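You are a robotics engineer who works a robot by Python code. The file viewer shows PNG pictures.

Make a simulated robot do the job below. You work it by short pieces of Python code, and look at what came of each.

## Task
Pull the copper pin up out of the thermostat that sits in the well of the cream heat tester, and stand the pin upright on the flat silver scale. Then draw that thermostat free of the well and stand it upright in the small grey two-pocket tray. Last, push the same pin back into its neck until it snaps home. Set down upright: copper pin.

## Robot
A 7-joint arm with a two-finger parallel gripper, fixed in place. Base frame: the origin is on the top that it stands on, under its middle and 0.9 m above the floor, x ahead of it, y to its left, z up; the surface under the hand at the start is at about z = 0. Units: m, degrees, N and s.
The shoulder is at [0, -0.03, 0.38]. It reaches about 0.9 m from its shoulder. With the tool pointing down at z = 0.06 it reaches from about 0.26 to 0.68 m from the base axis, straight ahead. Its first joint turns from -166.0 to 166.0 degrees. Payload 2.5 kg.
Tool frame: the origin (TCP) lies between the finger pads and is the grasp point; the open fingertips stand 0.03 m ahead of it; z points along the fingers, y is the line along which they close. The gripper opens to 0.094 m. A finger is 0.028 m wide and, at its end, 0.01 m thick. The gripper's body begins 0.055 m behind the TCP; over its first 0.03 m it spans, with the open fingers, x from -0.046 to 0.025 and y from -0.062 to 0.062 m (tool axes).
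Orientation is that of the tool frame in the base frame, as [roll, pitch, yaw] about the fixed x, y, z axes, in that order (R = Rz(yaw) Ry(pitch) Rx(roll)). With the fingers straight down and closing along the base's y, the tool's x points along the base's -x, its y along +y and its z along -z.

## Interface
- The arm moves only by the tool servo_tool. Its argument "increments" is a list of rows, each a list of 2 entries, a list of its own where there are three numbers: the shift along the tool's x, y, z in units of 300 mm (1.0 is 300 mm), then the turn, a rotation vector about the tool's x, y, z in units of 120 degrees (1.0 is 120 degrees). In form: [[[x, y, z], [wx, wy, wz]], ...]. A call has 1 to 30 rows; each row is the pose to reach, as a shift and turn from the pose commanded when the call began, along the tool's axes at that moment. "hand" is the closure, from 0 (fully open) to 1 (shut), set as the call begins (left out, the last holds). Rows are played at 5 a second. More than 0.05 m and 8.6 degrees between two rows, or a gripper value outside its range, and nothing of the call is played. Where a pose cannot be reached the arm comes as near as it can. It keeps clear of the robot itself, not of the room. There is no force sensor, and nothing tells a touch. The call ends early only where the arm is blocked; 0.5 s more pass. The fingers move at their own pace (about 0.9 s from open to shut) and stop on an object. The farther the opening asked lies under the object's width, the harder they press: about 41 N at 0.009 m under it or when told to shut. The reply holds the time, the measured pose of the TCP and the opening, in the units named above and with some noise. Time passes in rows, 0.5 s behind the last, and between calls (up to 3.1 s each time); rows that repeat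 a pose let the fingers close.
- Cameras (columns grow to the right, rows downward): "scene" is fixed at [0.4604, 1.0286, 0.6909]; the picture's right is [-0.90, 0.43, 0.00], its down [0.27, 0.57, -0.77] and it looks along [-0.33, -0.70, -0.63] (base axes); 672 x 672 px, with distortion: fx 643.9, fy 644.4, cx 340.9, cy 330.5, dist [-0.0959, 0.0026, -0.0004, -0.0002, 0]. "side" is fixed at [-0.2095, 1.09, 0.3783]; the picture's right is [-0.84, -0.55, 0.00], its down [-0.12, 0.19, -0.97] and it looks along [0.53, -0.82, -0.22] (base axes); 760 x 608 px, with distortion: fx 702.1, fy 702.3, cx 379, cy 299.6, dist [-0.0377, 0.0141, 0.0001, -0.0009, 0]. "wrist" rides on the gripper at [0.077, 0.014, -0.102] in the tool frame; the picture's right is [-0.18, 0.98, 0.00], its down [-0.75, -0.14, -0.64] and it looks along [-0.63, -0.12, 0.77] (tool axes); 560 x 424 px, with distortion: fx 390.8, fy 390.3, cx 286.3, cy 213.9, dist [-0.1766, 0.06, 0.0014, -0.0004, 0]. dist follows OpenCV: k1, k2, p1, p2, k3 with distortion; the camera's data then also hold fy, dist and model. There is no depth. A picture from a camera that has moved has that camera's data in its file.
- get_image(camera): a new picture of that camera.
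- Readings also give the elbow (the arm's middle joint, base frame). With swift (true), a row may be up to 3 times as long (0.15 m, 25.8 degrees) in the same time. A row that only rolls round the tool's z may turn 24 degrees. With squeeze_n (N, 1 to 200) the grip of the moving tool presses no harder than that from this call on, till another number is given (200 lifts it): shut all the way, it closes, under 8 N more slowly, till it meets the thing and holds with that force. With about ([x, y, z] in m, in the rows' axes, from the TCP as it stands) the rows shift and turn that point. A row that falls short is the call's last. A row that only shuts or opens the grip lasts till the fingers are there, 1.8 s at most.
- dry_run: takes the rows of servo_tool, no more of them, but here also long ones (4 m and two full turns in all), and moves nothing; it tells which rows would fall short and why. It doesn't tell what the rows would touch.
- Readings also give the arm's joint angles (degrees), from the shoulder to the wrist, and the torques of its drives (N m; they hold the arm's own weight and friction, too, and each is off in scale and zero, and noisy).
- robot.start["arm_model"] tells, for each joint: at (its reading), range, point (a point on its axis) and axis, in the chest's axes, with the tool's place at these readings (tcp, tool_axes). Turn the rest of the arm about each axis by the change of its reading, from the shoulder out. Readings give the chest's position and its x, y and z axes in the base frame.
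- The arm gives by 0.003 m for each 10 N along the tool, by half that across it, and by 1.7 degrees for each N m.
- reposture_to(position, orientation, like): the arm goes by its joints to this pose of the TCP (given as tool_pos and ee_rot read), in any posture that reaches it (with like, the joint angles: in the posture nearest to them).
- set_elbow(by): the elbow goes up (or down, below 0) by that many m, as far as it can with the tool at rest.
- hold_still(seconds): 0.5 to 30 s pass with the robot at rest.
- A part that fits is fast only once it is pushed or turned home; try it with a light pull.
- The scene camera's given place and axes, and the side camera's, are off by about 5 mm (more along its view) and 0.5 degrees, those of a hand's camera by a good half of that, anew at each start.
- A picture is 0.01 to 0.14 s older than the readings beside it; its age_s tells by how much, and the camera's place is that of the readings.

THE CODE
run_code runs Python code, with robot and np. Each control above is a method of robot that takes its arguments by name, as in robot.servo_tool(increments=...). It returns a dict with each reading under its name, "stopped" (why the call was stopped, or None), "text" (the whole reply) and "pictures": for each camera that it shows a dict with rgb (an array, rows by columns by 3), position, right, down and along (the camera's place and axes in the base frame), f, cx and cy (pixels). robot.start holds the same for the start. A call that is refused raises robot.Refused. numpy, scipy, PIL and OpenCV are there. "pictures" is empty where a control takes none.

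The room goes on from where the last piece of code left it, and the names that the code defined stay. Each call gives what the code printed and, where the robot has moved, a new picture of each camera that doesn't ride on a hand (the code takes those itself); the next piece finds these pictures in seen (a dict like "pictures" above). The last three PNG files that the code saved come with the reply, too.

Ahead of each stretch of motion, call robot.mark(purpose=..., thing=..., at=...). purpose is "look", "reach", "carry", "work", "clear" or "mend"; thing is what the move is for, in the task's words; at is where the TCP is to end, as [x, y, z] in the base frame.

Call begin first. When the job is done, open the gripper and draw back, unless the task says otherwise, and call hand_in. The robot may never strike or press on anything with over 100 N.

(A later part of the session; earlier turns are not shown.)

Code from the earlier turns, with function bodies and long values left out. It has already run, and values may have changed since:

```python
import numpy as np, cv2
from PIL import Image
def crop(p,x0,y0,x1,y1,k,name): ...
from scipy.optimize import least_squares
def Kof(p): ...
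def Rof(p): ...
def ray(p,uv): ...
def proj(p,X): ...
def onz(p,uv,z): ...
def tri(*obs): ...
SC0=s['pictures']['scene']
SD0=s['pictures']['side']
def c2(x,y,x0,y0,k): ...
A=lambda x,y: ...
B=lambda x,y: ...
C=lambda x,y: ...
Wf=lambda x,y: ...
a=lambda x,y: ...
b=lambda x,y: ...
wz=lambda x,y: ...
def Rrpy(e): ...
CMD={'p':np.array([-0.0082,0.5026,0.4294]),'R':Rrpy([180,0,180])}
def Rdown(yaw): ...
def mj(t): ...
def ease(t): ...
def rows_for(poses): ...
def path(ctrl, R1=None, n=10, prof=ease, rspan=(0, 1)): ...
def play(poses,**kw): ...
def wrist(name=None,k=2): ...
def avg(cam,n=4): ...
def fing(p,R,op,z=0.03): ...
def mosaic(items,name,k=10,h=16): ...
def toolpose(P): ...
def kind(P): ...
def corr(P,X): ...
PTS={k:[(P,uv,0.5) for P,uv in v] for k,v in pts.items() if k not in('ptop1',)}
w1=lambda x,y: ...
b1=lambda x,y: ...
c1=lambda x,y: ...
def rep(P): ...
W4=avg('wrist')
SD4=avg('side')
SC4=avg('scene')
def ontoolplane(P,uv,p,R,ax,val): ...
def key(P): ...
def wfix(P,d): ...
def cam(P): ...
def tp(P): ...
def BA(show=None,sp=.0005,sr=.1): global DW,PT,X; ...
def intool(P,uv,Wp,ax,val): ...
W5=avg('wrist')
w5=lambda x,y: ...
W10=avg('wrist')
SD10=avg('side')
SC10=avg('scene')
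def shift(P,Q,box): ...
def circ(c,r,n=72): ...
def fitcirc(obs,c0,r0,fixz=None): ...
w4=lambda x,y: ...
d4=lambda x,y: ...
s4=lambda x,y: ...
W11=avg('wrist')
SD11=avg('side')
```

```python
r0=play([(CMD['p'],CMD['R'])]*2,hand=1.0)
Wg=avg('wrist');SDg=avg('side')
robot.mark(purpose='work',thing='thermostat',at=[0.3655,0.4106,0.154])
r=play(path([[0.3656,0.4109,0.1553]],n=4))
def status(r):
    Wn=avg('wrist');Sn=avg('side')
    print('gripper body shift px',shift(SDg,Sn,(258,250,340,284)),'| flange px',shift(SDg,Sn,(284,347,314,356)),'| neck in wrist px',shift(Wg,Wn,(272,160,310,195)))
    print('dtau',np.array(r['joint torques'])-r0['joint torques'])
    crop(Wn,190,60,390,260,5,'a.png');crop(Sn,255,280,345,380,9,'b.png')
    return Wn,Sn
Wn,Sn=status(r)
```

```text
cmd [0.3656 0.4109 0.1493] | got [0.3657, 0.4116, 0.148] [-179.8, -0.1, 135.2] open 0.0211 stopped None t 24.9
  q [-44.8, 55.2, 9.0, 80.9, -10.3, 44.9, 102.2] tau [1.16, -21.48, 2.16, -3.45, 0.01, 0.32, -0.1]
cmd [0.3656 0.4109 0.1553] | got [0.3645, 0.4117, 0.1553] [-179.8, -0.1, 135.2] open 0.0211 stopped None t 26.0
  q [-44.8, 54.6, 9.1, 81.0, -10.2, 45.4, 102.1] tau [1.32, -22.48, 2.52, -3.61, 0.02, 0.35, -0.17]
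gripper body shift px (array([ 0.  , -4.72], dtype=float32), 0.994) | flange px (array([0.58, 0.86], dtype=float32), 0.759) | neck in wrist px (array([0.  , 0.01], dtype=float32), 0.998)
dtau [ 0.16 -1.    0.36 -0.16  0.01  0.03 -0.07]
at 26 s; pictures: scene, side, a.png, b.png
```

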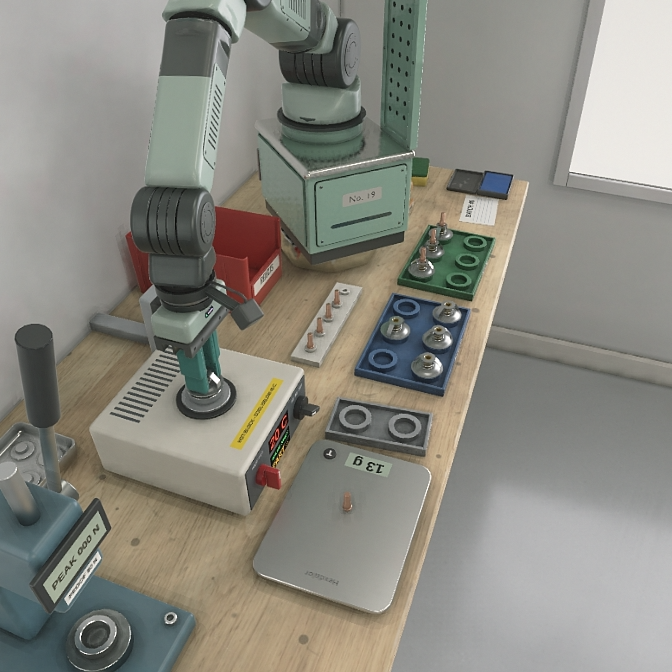

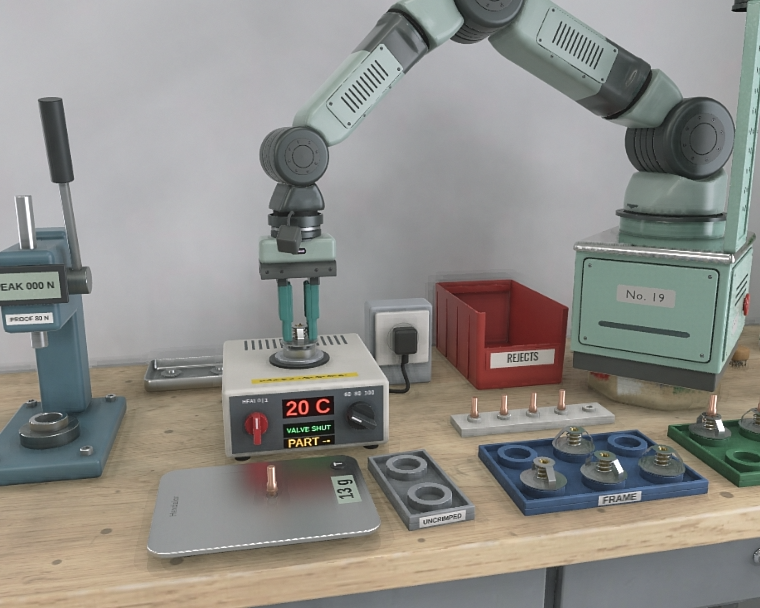

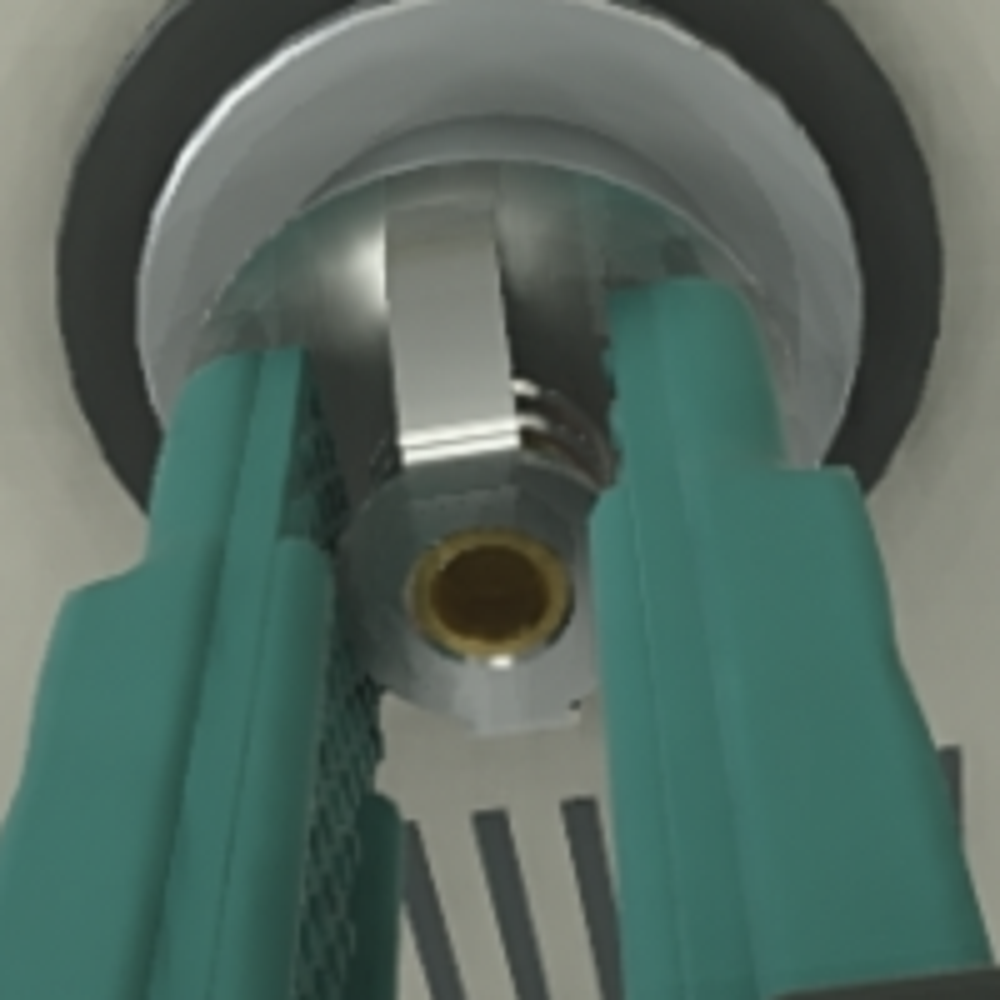

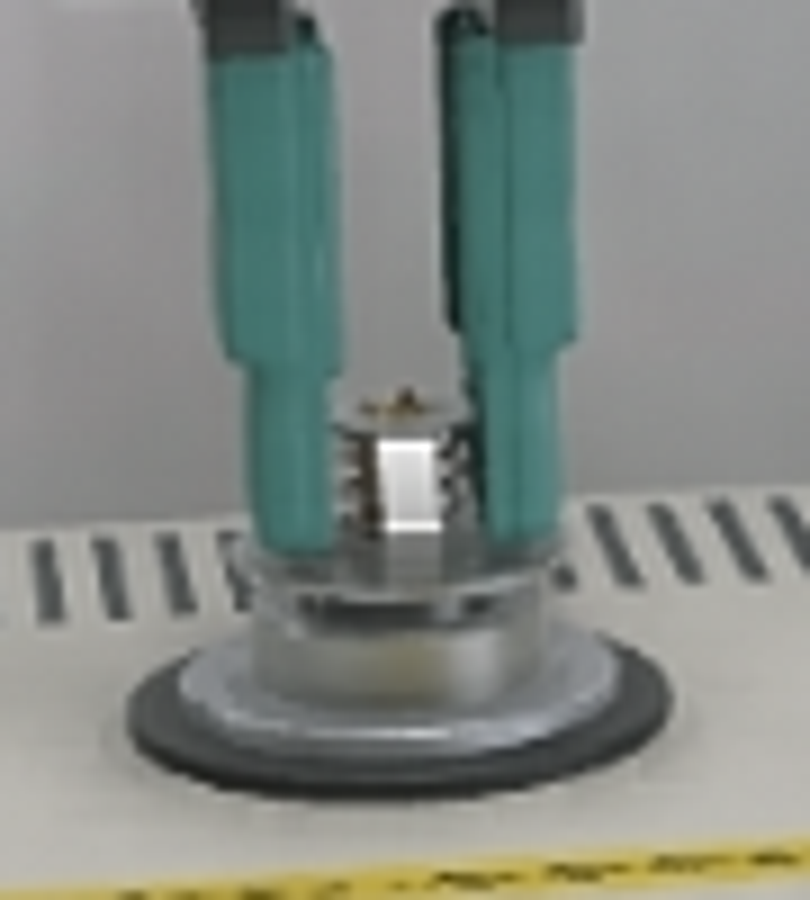

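```python
robot.mark(purpose='work',thing='thermostat',at=[0.3655,0.4106,0.162])
r=play(path([[0.3656,0.4109,0.1633]],n=5))
Wn=avg('wrist');Sn=avg('side')
print('neck in wrist px',shift(Wg,Wn,(272,160,310,195)),'dtau',np.array(r['joint torques'])-r0['joint torques'])
crop(Wn,190,60,390,260,5,'a.png');crop(Sn,255,280,345,380,9,'b.png')
```

```text
cmd [0.3656 0.4109 0.1633] | got [0.3651, 0.413, 0.1623] [-179.8, -0.1, 135.2] open 0.0211 stopped None t 27.4
  q [-44.0, 53.9, 10.4, 80.9, -11.4, 46.3, 102.9] tau [0.48, -21.39, 2.47, -4.36, 0.08, 0.21, -0.07]
neck in wrist px (array([ 0.07, -0.03], dtype=float32), 0.993) dtau [-0.68  0.09  0.31 -0.91  0.07 -0.11  0.03]
at 27 s; pictures: scene, side, a.png, b.png
```

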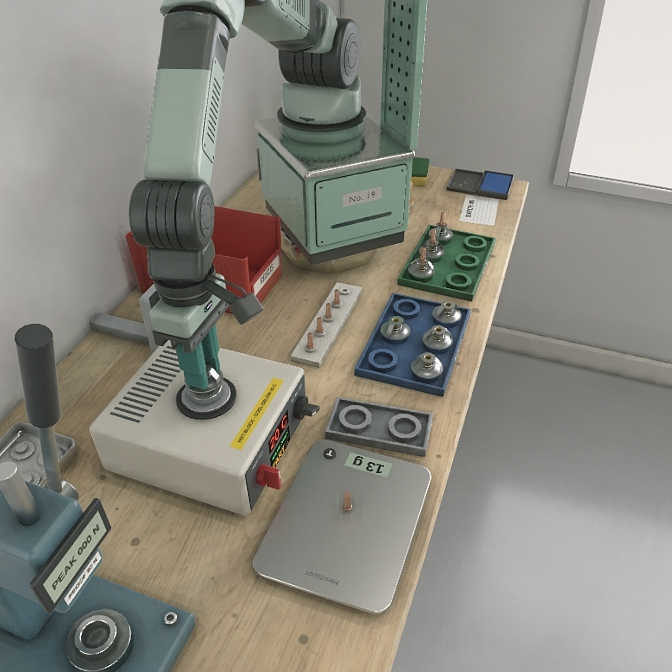

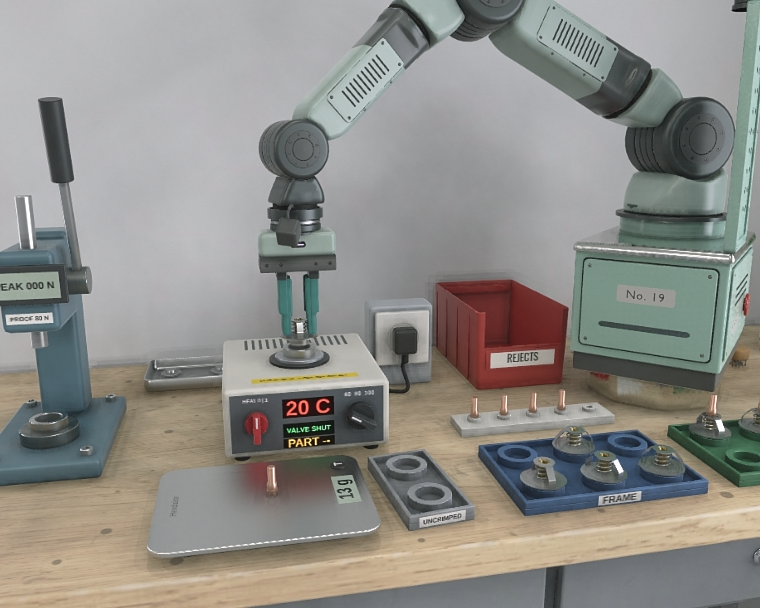

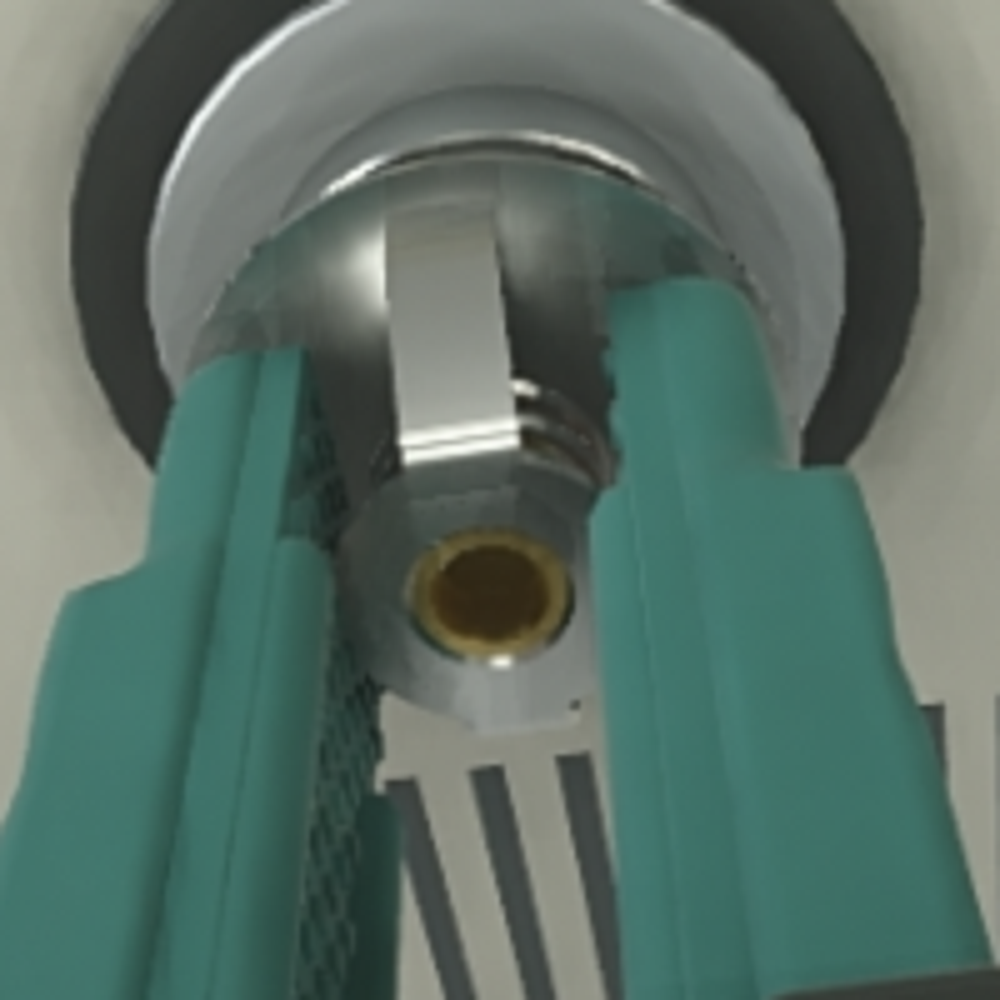

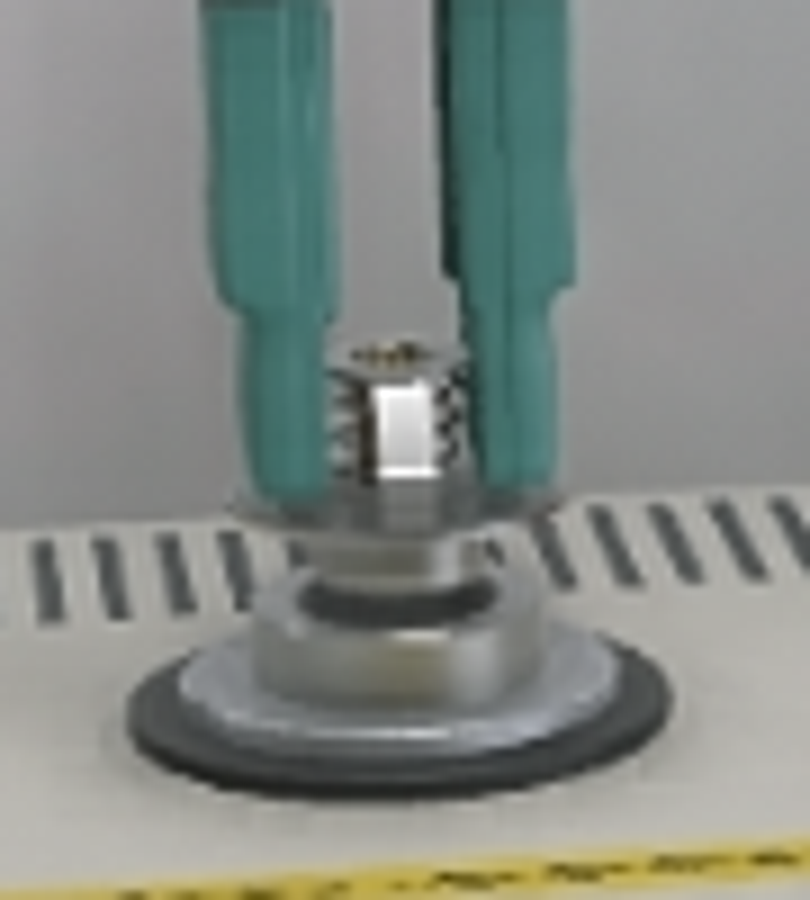

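```python
PA=[0.1702,0.4593]
ps=path([[0.3656,0.411,0.205],[0.32,0.422,0.20],[*PA,0.215],[*PA,0.20],[*PA,0.14],[*PA,0.0725]],n=18)
for q,_ in ps: print(q)
print([onz(cam(SC0),uv,0.092) for uv in [(304,372),(240,480)]],tri((cam(SC0),(316,409)),(cam(SD0),(372,425)))[0])
robot.mark(purpose='carry',thing='thermostat',at=[0.1702,0.4593,0.054])
r=play(ps)
W12=avg('wrist');p,R=rep(W12)
print('neck in wrist px',shift(Wg,W12,(272,160,310,195)))
Image.fromarray(W12['rgb']).resize((1120,848),Image.BICUBIC).save('a.png')
SD12=avg('side');SC12=avg('scene')
crop(SD12,360,400,460,500,9,'b.png')
crop(SC12,310,360,400,450,9,'c.png')
```

```text
[0.3655 0.4109 0.1657]
[0.3643 0.4112 0.1727]
[0.3582 0.4127 0.1823]
[0.3451 0.416  0.1901]
[0.327  0.4204 0.1954]
[0.3054 0.4258 0.1988]
[0.2813 0.4317 0.2005]
[0.2556 0.4381 0.2004]
[0.2293 0.4446 0.1975]
[0.2039 0.4509 0.1897]
[0.1838 0.4559 0.1735]
[0.1741 0.4583 0.151 ]
[0.1711 0.4591 0.1287]
[0.1704 0.4593 0.1093]
[0.1702 0.4593 0.0936]
[0.1702 0.4593 0.082 ]
[0.1702 0.4593 0.0749]
[0.1702 0.4593 0.0725]
[array([0.2292, 0.4185, 0.092 ]), array([0.3682, 0.557 , 0.092 ])] [0.2252 0.448  0.046 ]
cmd [0.1702 0.4593 0.0725] | got [0.1684, 0.4604, 0.0712] [-179.8, -0.1, 135.2] open 0.0211 stopped None t 31.3
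  q [-66.3, 58.2, 6.6, 93.1, -11.0, 29.4, 124.3] tau [1.42, -21.21, 2.3, -2.71, 0.06, 0.19, -0.11]
  tool by cam [0.1698 0.46   0.0704] [-179.8848   -0.1922  135.1291] err [-0.3503  0.7499 -2.13  ]
neck in wrist px (array([-0.1 ,  0.03], dtype=float32), 0.986)
at 31 s; pictures: scene, side, a.png, b.png, c.png
```

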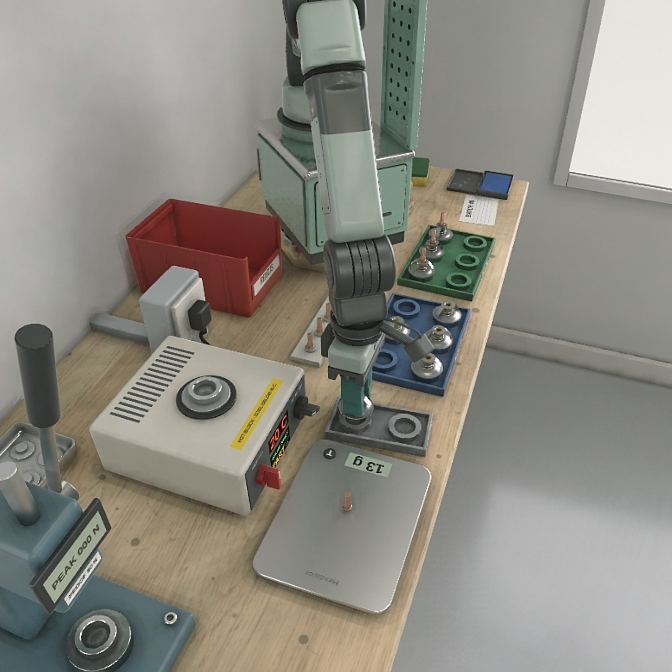

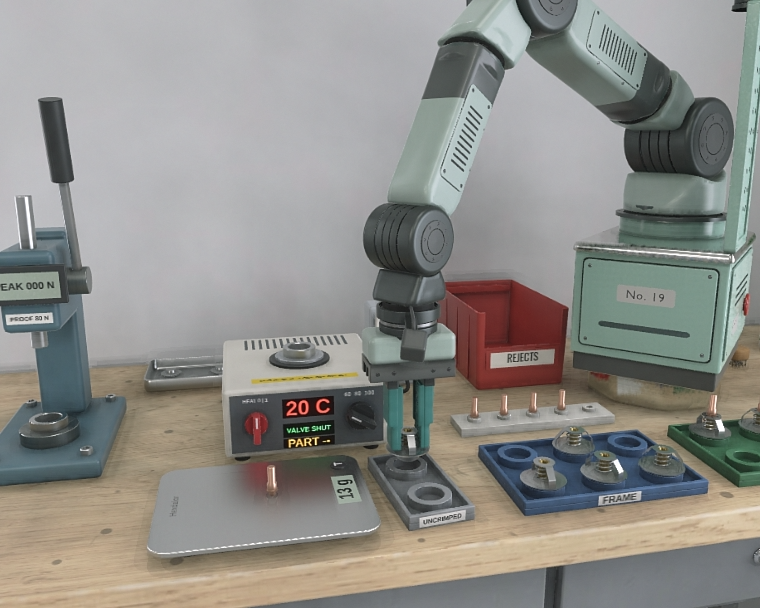

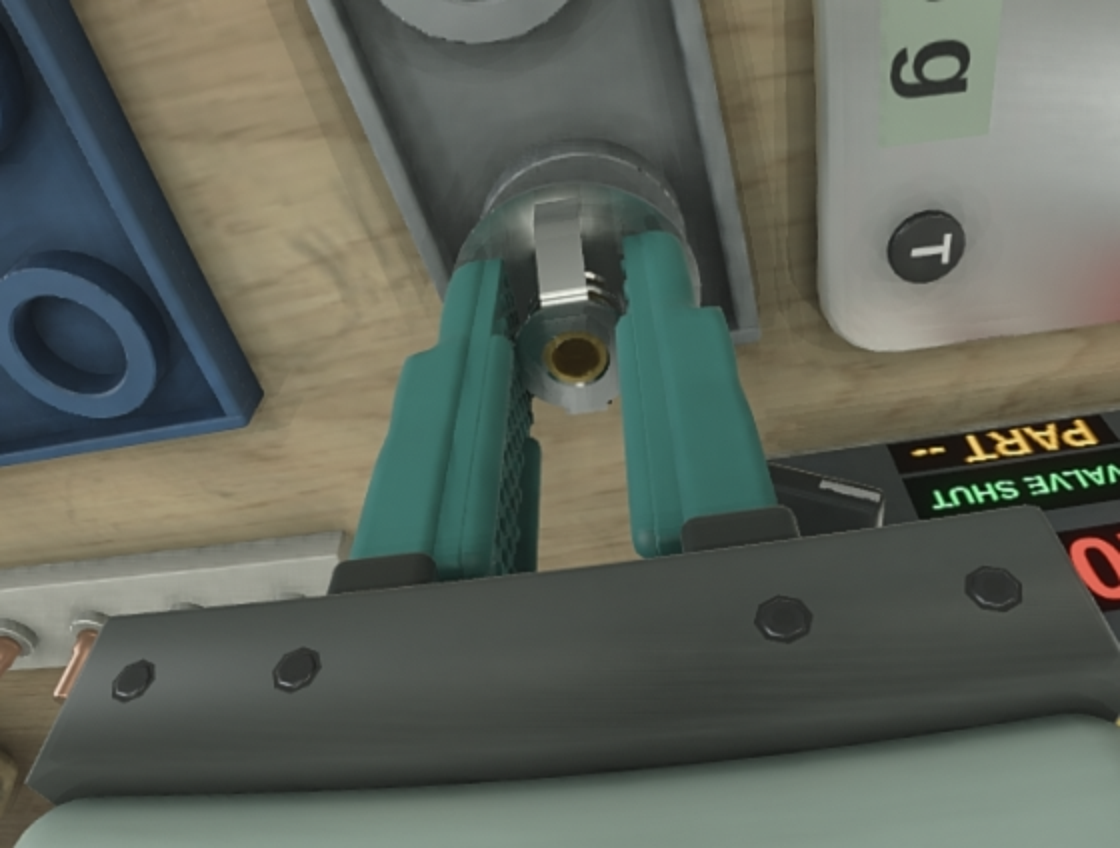

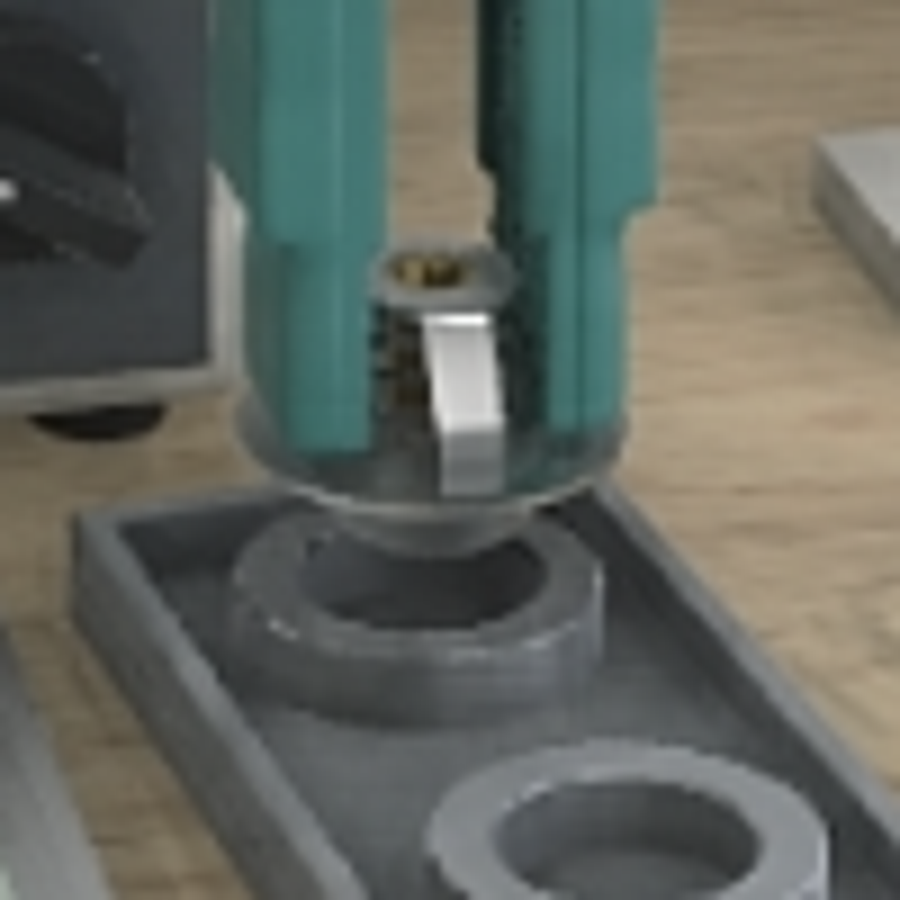

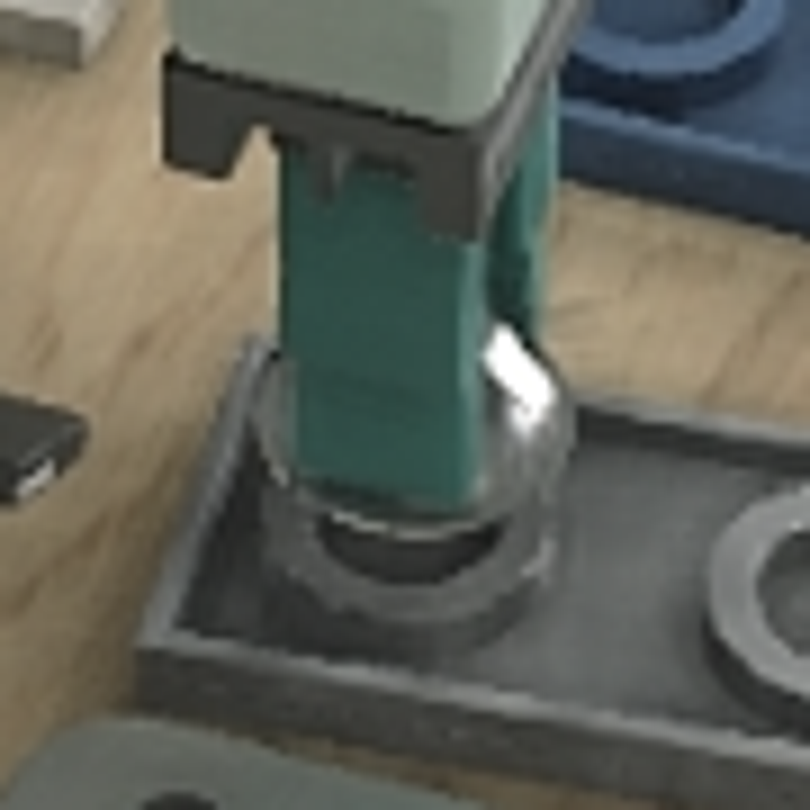

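```python
def overlay(P,curves,box,k,name,gain=1.0):
    x0,y0,x1,y1=box
    t=np.array(Image.fromarray(np.clip(P['rgb'][y0:y1,x0:x1]*gain,0,255).astype(np.uint8)).resize(((x1-x0)*k,(y1-y0)*k),Image.BICUBIC)).copy()
    for C_,col in curves:
        uv=(np.atleast_2d(proj(cam(P),C_))-[x0,y0]+.5)*k-.5
        for u in uv: cv2.circle(t,(int(round(u[0])),int(round(u[1]))),2,col,-1)
    Image.fromarray(t).save(name)
# pocket ring from the earlier unobstructed views
sB=lambda x,y:(SC0,c2(x,y,280,270,5)); sC=lambda x,y:(SD0,c2(x,y,350,435,8)); w5=lambda x,y:(W5,c2(x,y,0,0,2))
print(fitcirc([sB(295,736),sB(459,736),sB(377,673),sB(377,799),sC(288,240),sC(617,232),sC(452,158),sC(452,305)],[.17,.459,.016],.0215))
print(fitcirc([sB(324,736),sB(430,736),sB(377,696),sB(377,776),sC(338,234),sC(560,232),sC(452,183),sC(452,282)],[.17,.459,.016],.014))
PTS['tare'].append((W12,c2(927,249,0,0,2),1.0))
PTS['disp0'].append((W12,c2(880,147,0,0,2),.6));PTS['disp3'].append((W12,c2(990,132,0,0,2),.6))
PTS['blue1'].append((W12,c2(68,343,0,0,2),1.2))
PTS['held']=[(W12,c2(577,357,0,0,2),.4),(SD12,c2(432,273,360,400,9),.3)]
BA(['pocketA','held','tare','blue1','disp0','disp3'])
p,R=tp(W12);print(p,'held in tool',R.inv().apply(PT['held']-p))
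cv=[(circ(PT['pocketA'],.0215),(255,0,0)),(circ(PT['held']-[0,0,.020],.0249),(0,255,255))]
overlay(W12,cv,(210,50,370,210),7,'a.png',1.4);overlay(SD12,cv,(375,420,440,490),14,'b.png',1.3);overlay(SC12,cv,(325,385,390,445),14,'c.png',1.3)
```

```text
(array([0.1702, 0.4601, 0.0167, 0.0238]), array([-0.22, -0.23,  0.72,  1.11, -0.35, -0.01, -0.44, -0.57]))
(array([0.1703, 0.4603, 0.0165, 0.0156]), array([-0.38, -0.39,  0.06,  0.09,  0.24,  0.26,  0.07,  0.05]))
cam 0 [-2.7864 -3.6101 -3.6345] [-0.0676 -0.1128  0.0545]
cam 1 [-1.9604 -1.582  -3.3105] [ 0.1762  0.1377 -0.136 ]
cam 2 [-0.0635 -1.1316 -1.9059] [ 0.1008 -0.0376  0.013 ]
  dw [-0.0854  0.5157  0.5299] [ 0.22  0.12 -0.38] [ 0.04 -0.04 -0.01]
  dw [0.1254 0.5242 0.1718] [-0.46 -1.    0.17] [-0.04  0.02  0.  ]
  dw [0.2052 0.6646 0.1697] [ 0.18  0.21 -0.55] [0.01 0.   0.06]
  dw [0.3198 0.4768 0.3262] [-0.04 -0.   -0.13] [-0.01  0.02 -0.  ]
  dw [0.3211 0.4763 0.3228] [ 0.31  0.33 -0.04] [ 0.02 -0.02  0.  ]
  dw [0.3217 0.4737 0.2768] [-0.3  -0.13  0.83] [0.   0.01 0.  ]
pocketA [0.1704 0.4599 0.0161] [-0.3 -0.3] [0.2 0.2] [ 0.5 -0.4] [0.7 1.7]
held [0.169  0.4601 0.0587] [0. 0.] [-0.1 -0.4]
tare [0.2325 0.5069 0.0177] [-0.2  0.1] [-0.  -0.2] [-0.1 -0.2] [-0.  -0.3]
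blue1 [0.0748 0.366  0.0163] [0.1 0.1] [-0.   0.3] [0.1 0.1] [-0.6  0.9]
disp0 [0.206  0.5165 0.0176] [ 0.1 -0.2] [-0.4 -0.2] [-0.6  0.1] [ 0.2 -0.3] [-0.3 -0.2]
disp3 [0.2229 0.5335 0.0174] [ 0.3 -0.1] [0.2 0.1] [0.2 0.1] [0.3 0. ] [0.1 0.4]
[0.3 0. ] [-0.1 -0.3] [-0.1  0.1] [-0.3 -1.1] [-0.7  0.1] [ 0.4 -0.2] [0.4 1.3] [-0.1 -0.1] [ 0.2 -0.3] [ 0.1 -0. ] [ 0.  -0.2] [-0.2 -0.1] [ 0.2 -0.3] [ 0.4 -0. ] [ 0.3 -0.2] [0.1 0.4] [0.3 0.4] [ 0.2 -0.1] [ 0.1 -0.3] [-0.4  0.4] [-0.1  0.5] [0.2 0.6] [-0.1 -0.6]
[0.1694 0.4591 0.0705] held in tool [0.001  0.0005 0.0119]
at 31 s; pictures: a.png, b.png, c.png
```

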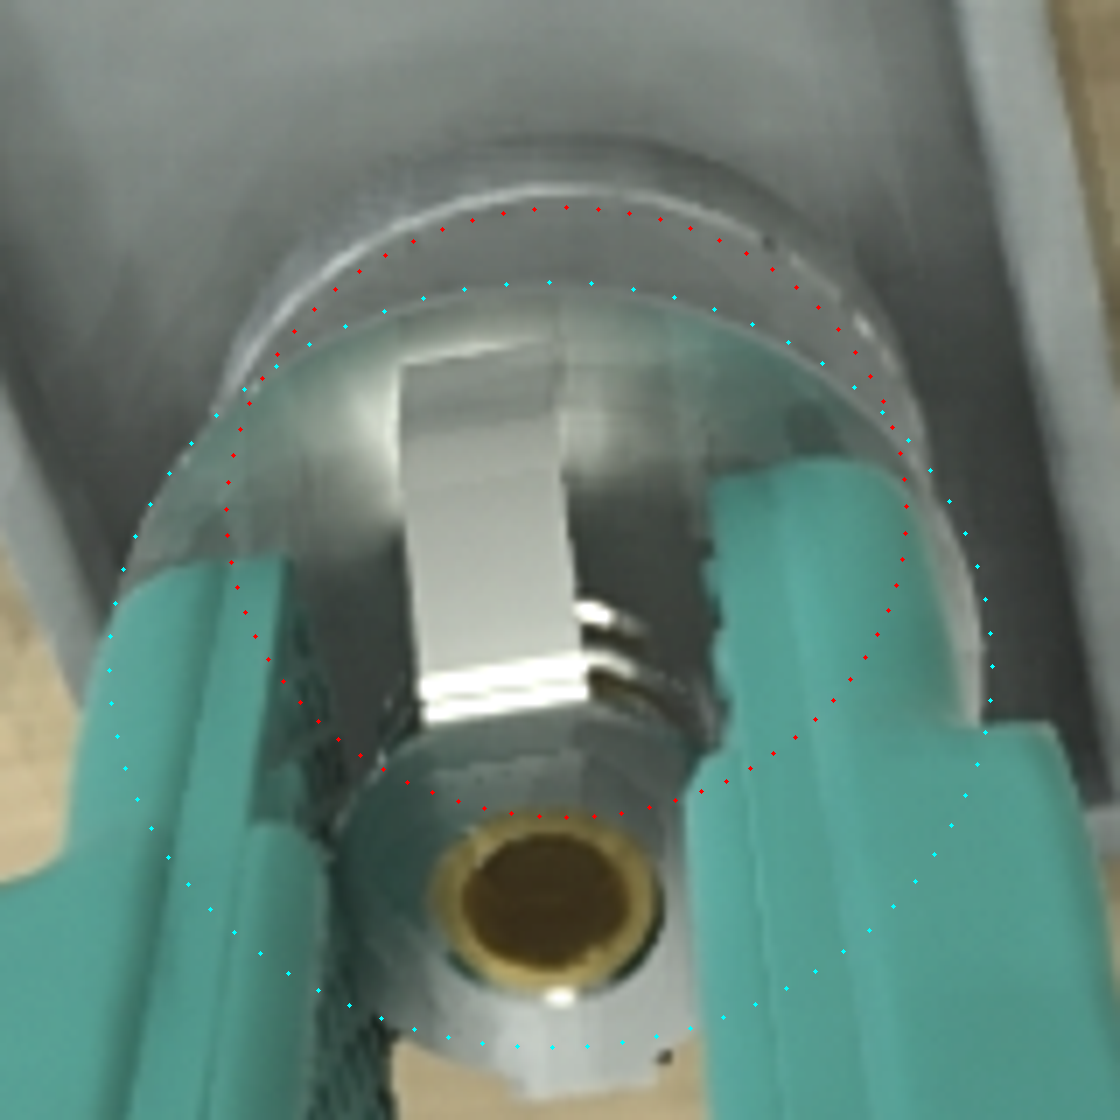

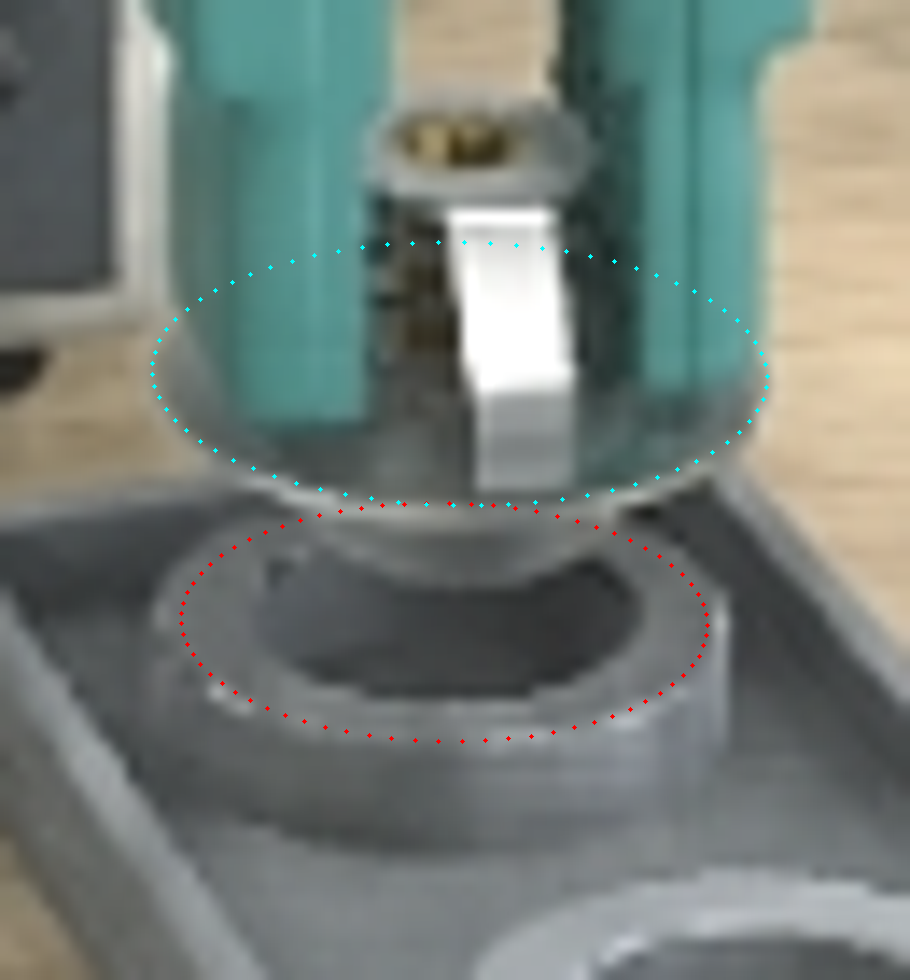

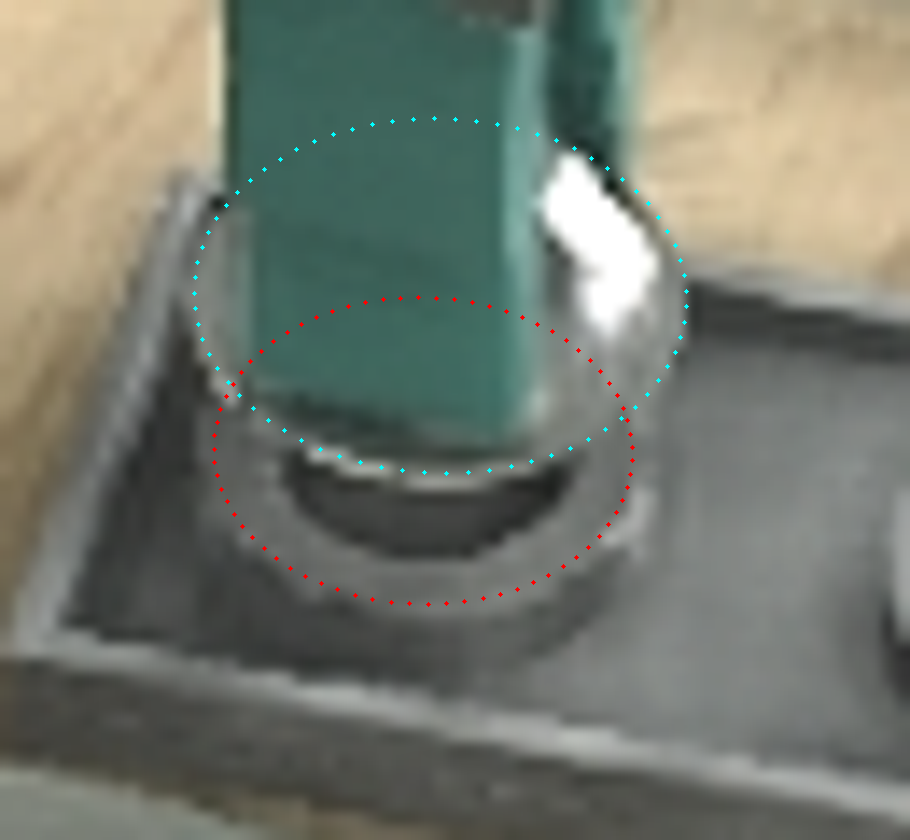

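```python
robot.mark(purpose='carry',thing='thermostat',at=[0.1705,0.4595,0.052])
rA=r
r=play(path([[0.1715,0.4597,0.069],[0.1715,0.4597,0.064],[0.1715,0.4597,0.0535]],n=7))
W13=avg('wrist');p,R=rep(W13)
print('neck in wrist px',shift(Wg,W13,(272,160,310,195)),'dtau',np.array(r['joint torques'])-rA['joint torques'])
SD13=avg('side');SC13=avg('scene')
print('body shift',shift(SD12,SD13,(365,325,455,375)) if 0 else '')
crop(W13,190,60,390,260,5,'a.png');crop(SD13,375,420,440,490,14,'b.png');crop(SC13,325,385,390,445,14,'c.png')
```

```text
cmd [0.1715 0.4597 0.0535] | got [0.1721, 0.462, 0.054] [-179.8, -0.1, 135.2] open 0.0211 stopped None t 33.0
  q [-66.4, 60.5, 6.1, 92.0, -11.0, 28.1, 124.1] tau [0.37, -20.47, 2.09, -2.33, 0.05, 0.09, -0.03]
  tool by cam [0.1707 0.4589 0.0525] [-179.8034   -0.0935  135.0692] err [-0.7953 -0.8218 -0.9774]
neck in wrist px (array([-0.09,  0.04], dtype=float32), 0.988) dtau [-1.05  0.74 -0.21  0.38 -0.01 -0.1   0.08]
body shift
at 33 s; pictures: scene, side, a.png, b.png, c.png
```

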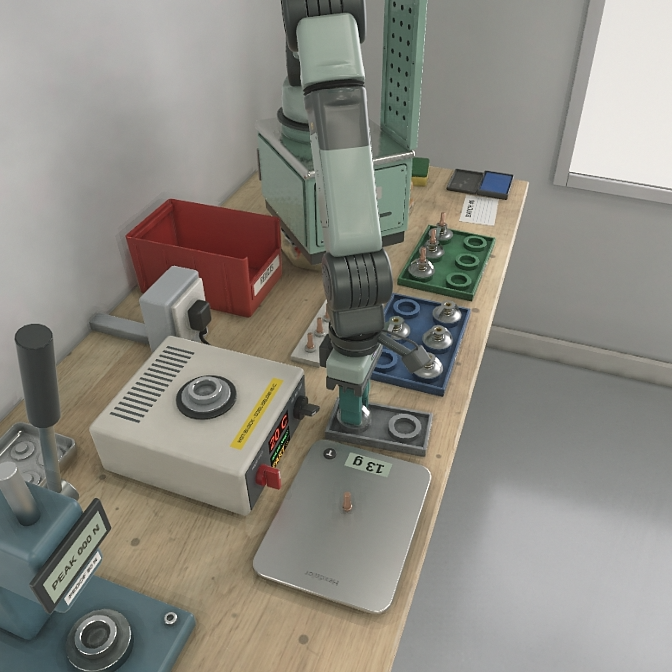

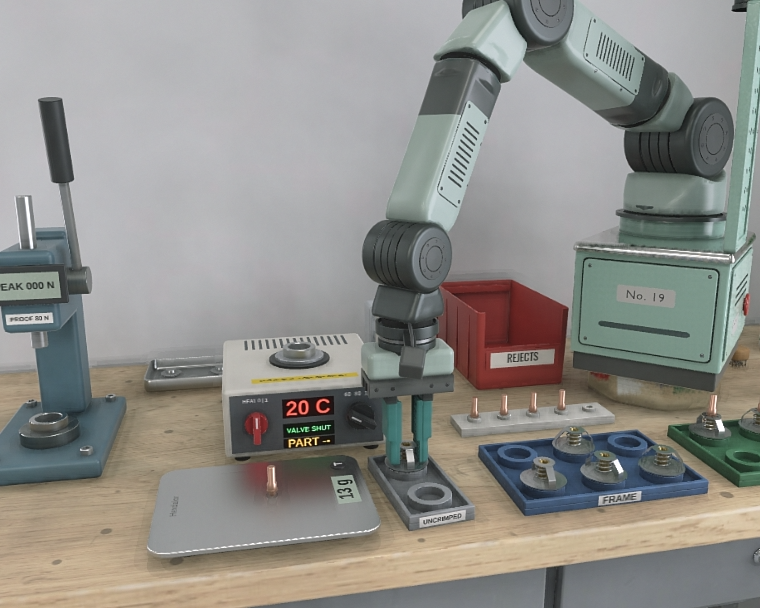

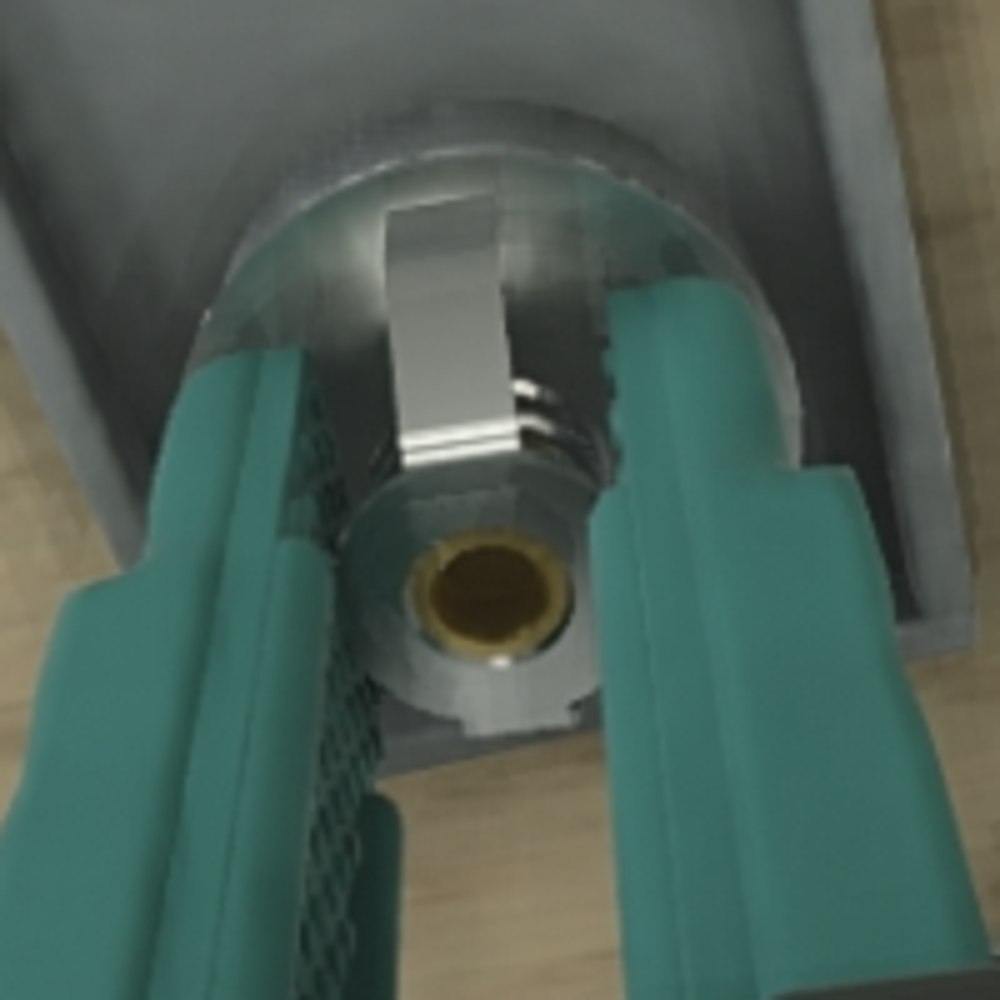

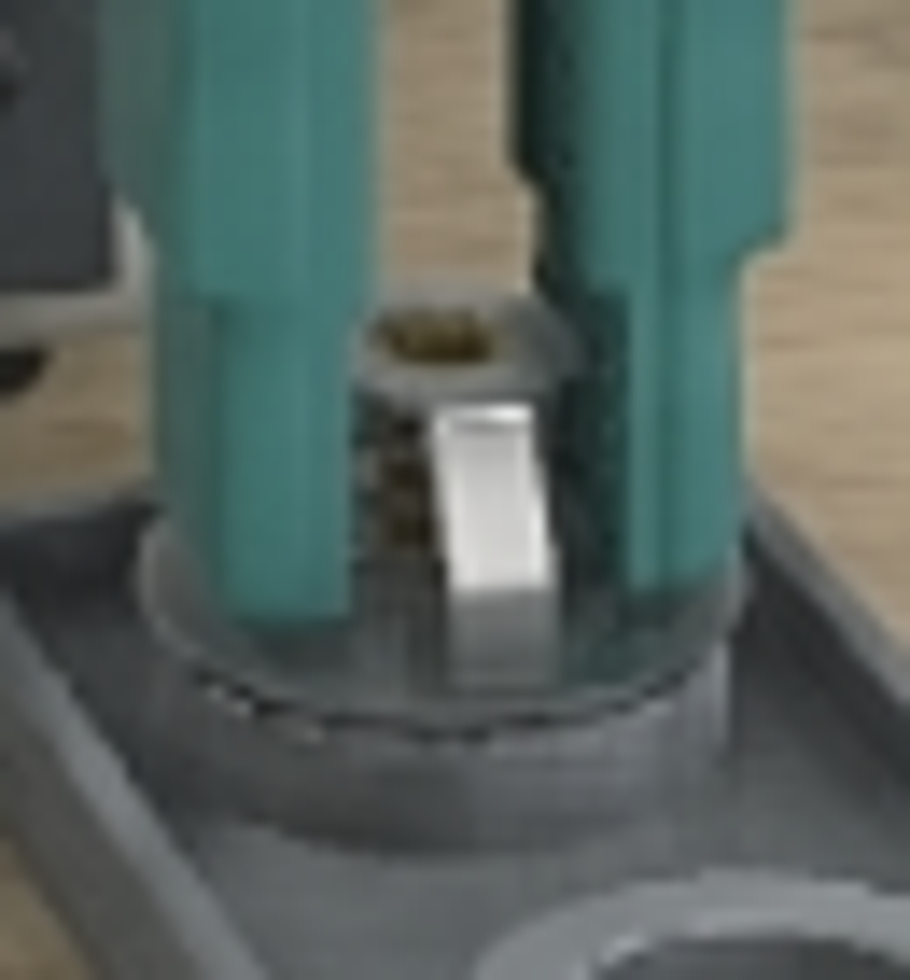

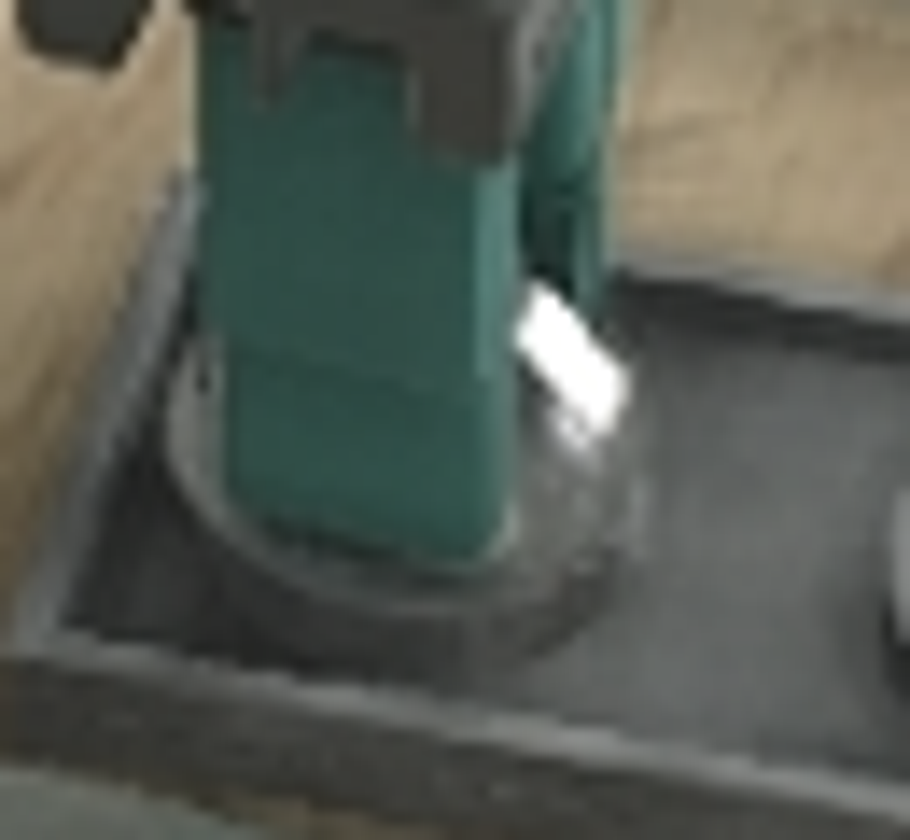

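```python
print('neck now',tri((cam(W13),c2(577,357,0,0,2)),(cam(SD13),c2(438,341,375,420,14))), PT['neck1'],PT['neck2'])
r=play(path([[0.1715,0.4597,0.0525]],n=1))
robot.mark(purpose='clear',thing='thermostat',at=[0.1705,0.4595,0.052])
r=play([(CMD['p'],CMD['R'])],hand=0.6)
W14=avg('wrist');p,R=rep(W14)
print('neck in wrist px',shift(Wg,W14,(275,165,303,192)))
SD14=avg('side');SC14=avg('scene')
crop(W14,190,60,390,260,6,'a.png');crop(SD14,375,420,440,490,14,'b.png');crop(SC14,325,385,390,445,14,'c.png')
```

```text
neck now (array([0.1706, 0.4602, 0.0407]), [array([1. , 0.1]), array([0.3, 0. ])]) [0.0242 0.4162 0.0405] [0.0244 0.3148 0.0405]
cmd [0.1715 0.4597 0.0525] | got [0.1721, 0.4621, 0.054] [-179.8, -0.1, 135.2] open 0.0211 stopped None t 33.5
  q [-66.4, 60.6, 6.2, 92.0, -11.0, 28.2, 124.0] tau [1.02, -18.18, 2.19, -2.4, 0.05, -0.1, -0.1]
cmd [0.1715 0.4597 0.0525] | got [0.1712, 0.461, 0.0517] [-179.8, -0.1, 135.2] open 0.0372 stopped None t 34.3
  q [-66.5, 60.7, 6.1, 91.9, -11.0, 28.1, 124.0] tau [0.86, -19.93, 2.08, -2.1, -0.05, 0.12, -0.12]
  tool by cam [0.1717 0.4589 0.0512] [-179.6818   -0.1412  135.0388] err [ 0.1593 -0.8377 -1.3109]
neck in wrist px (array([1.36, 2.59], dtype=float32), 0.916)
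at 34 s; pictures: scene, side, a.png, b.png, c.png
```

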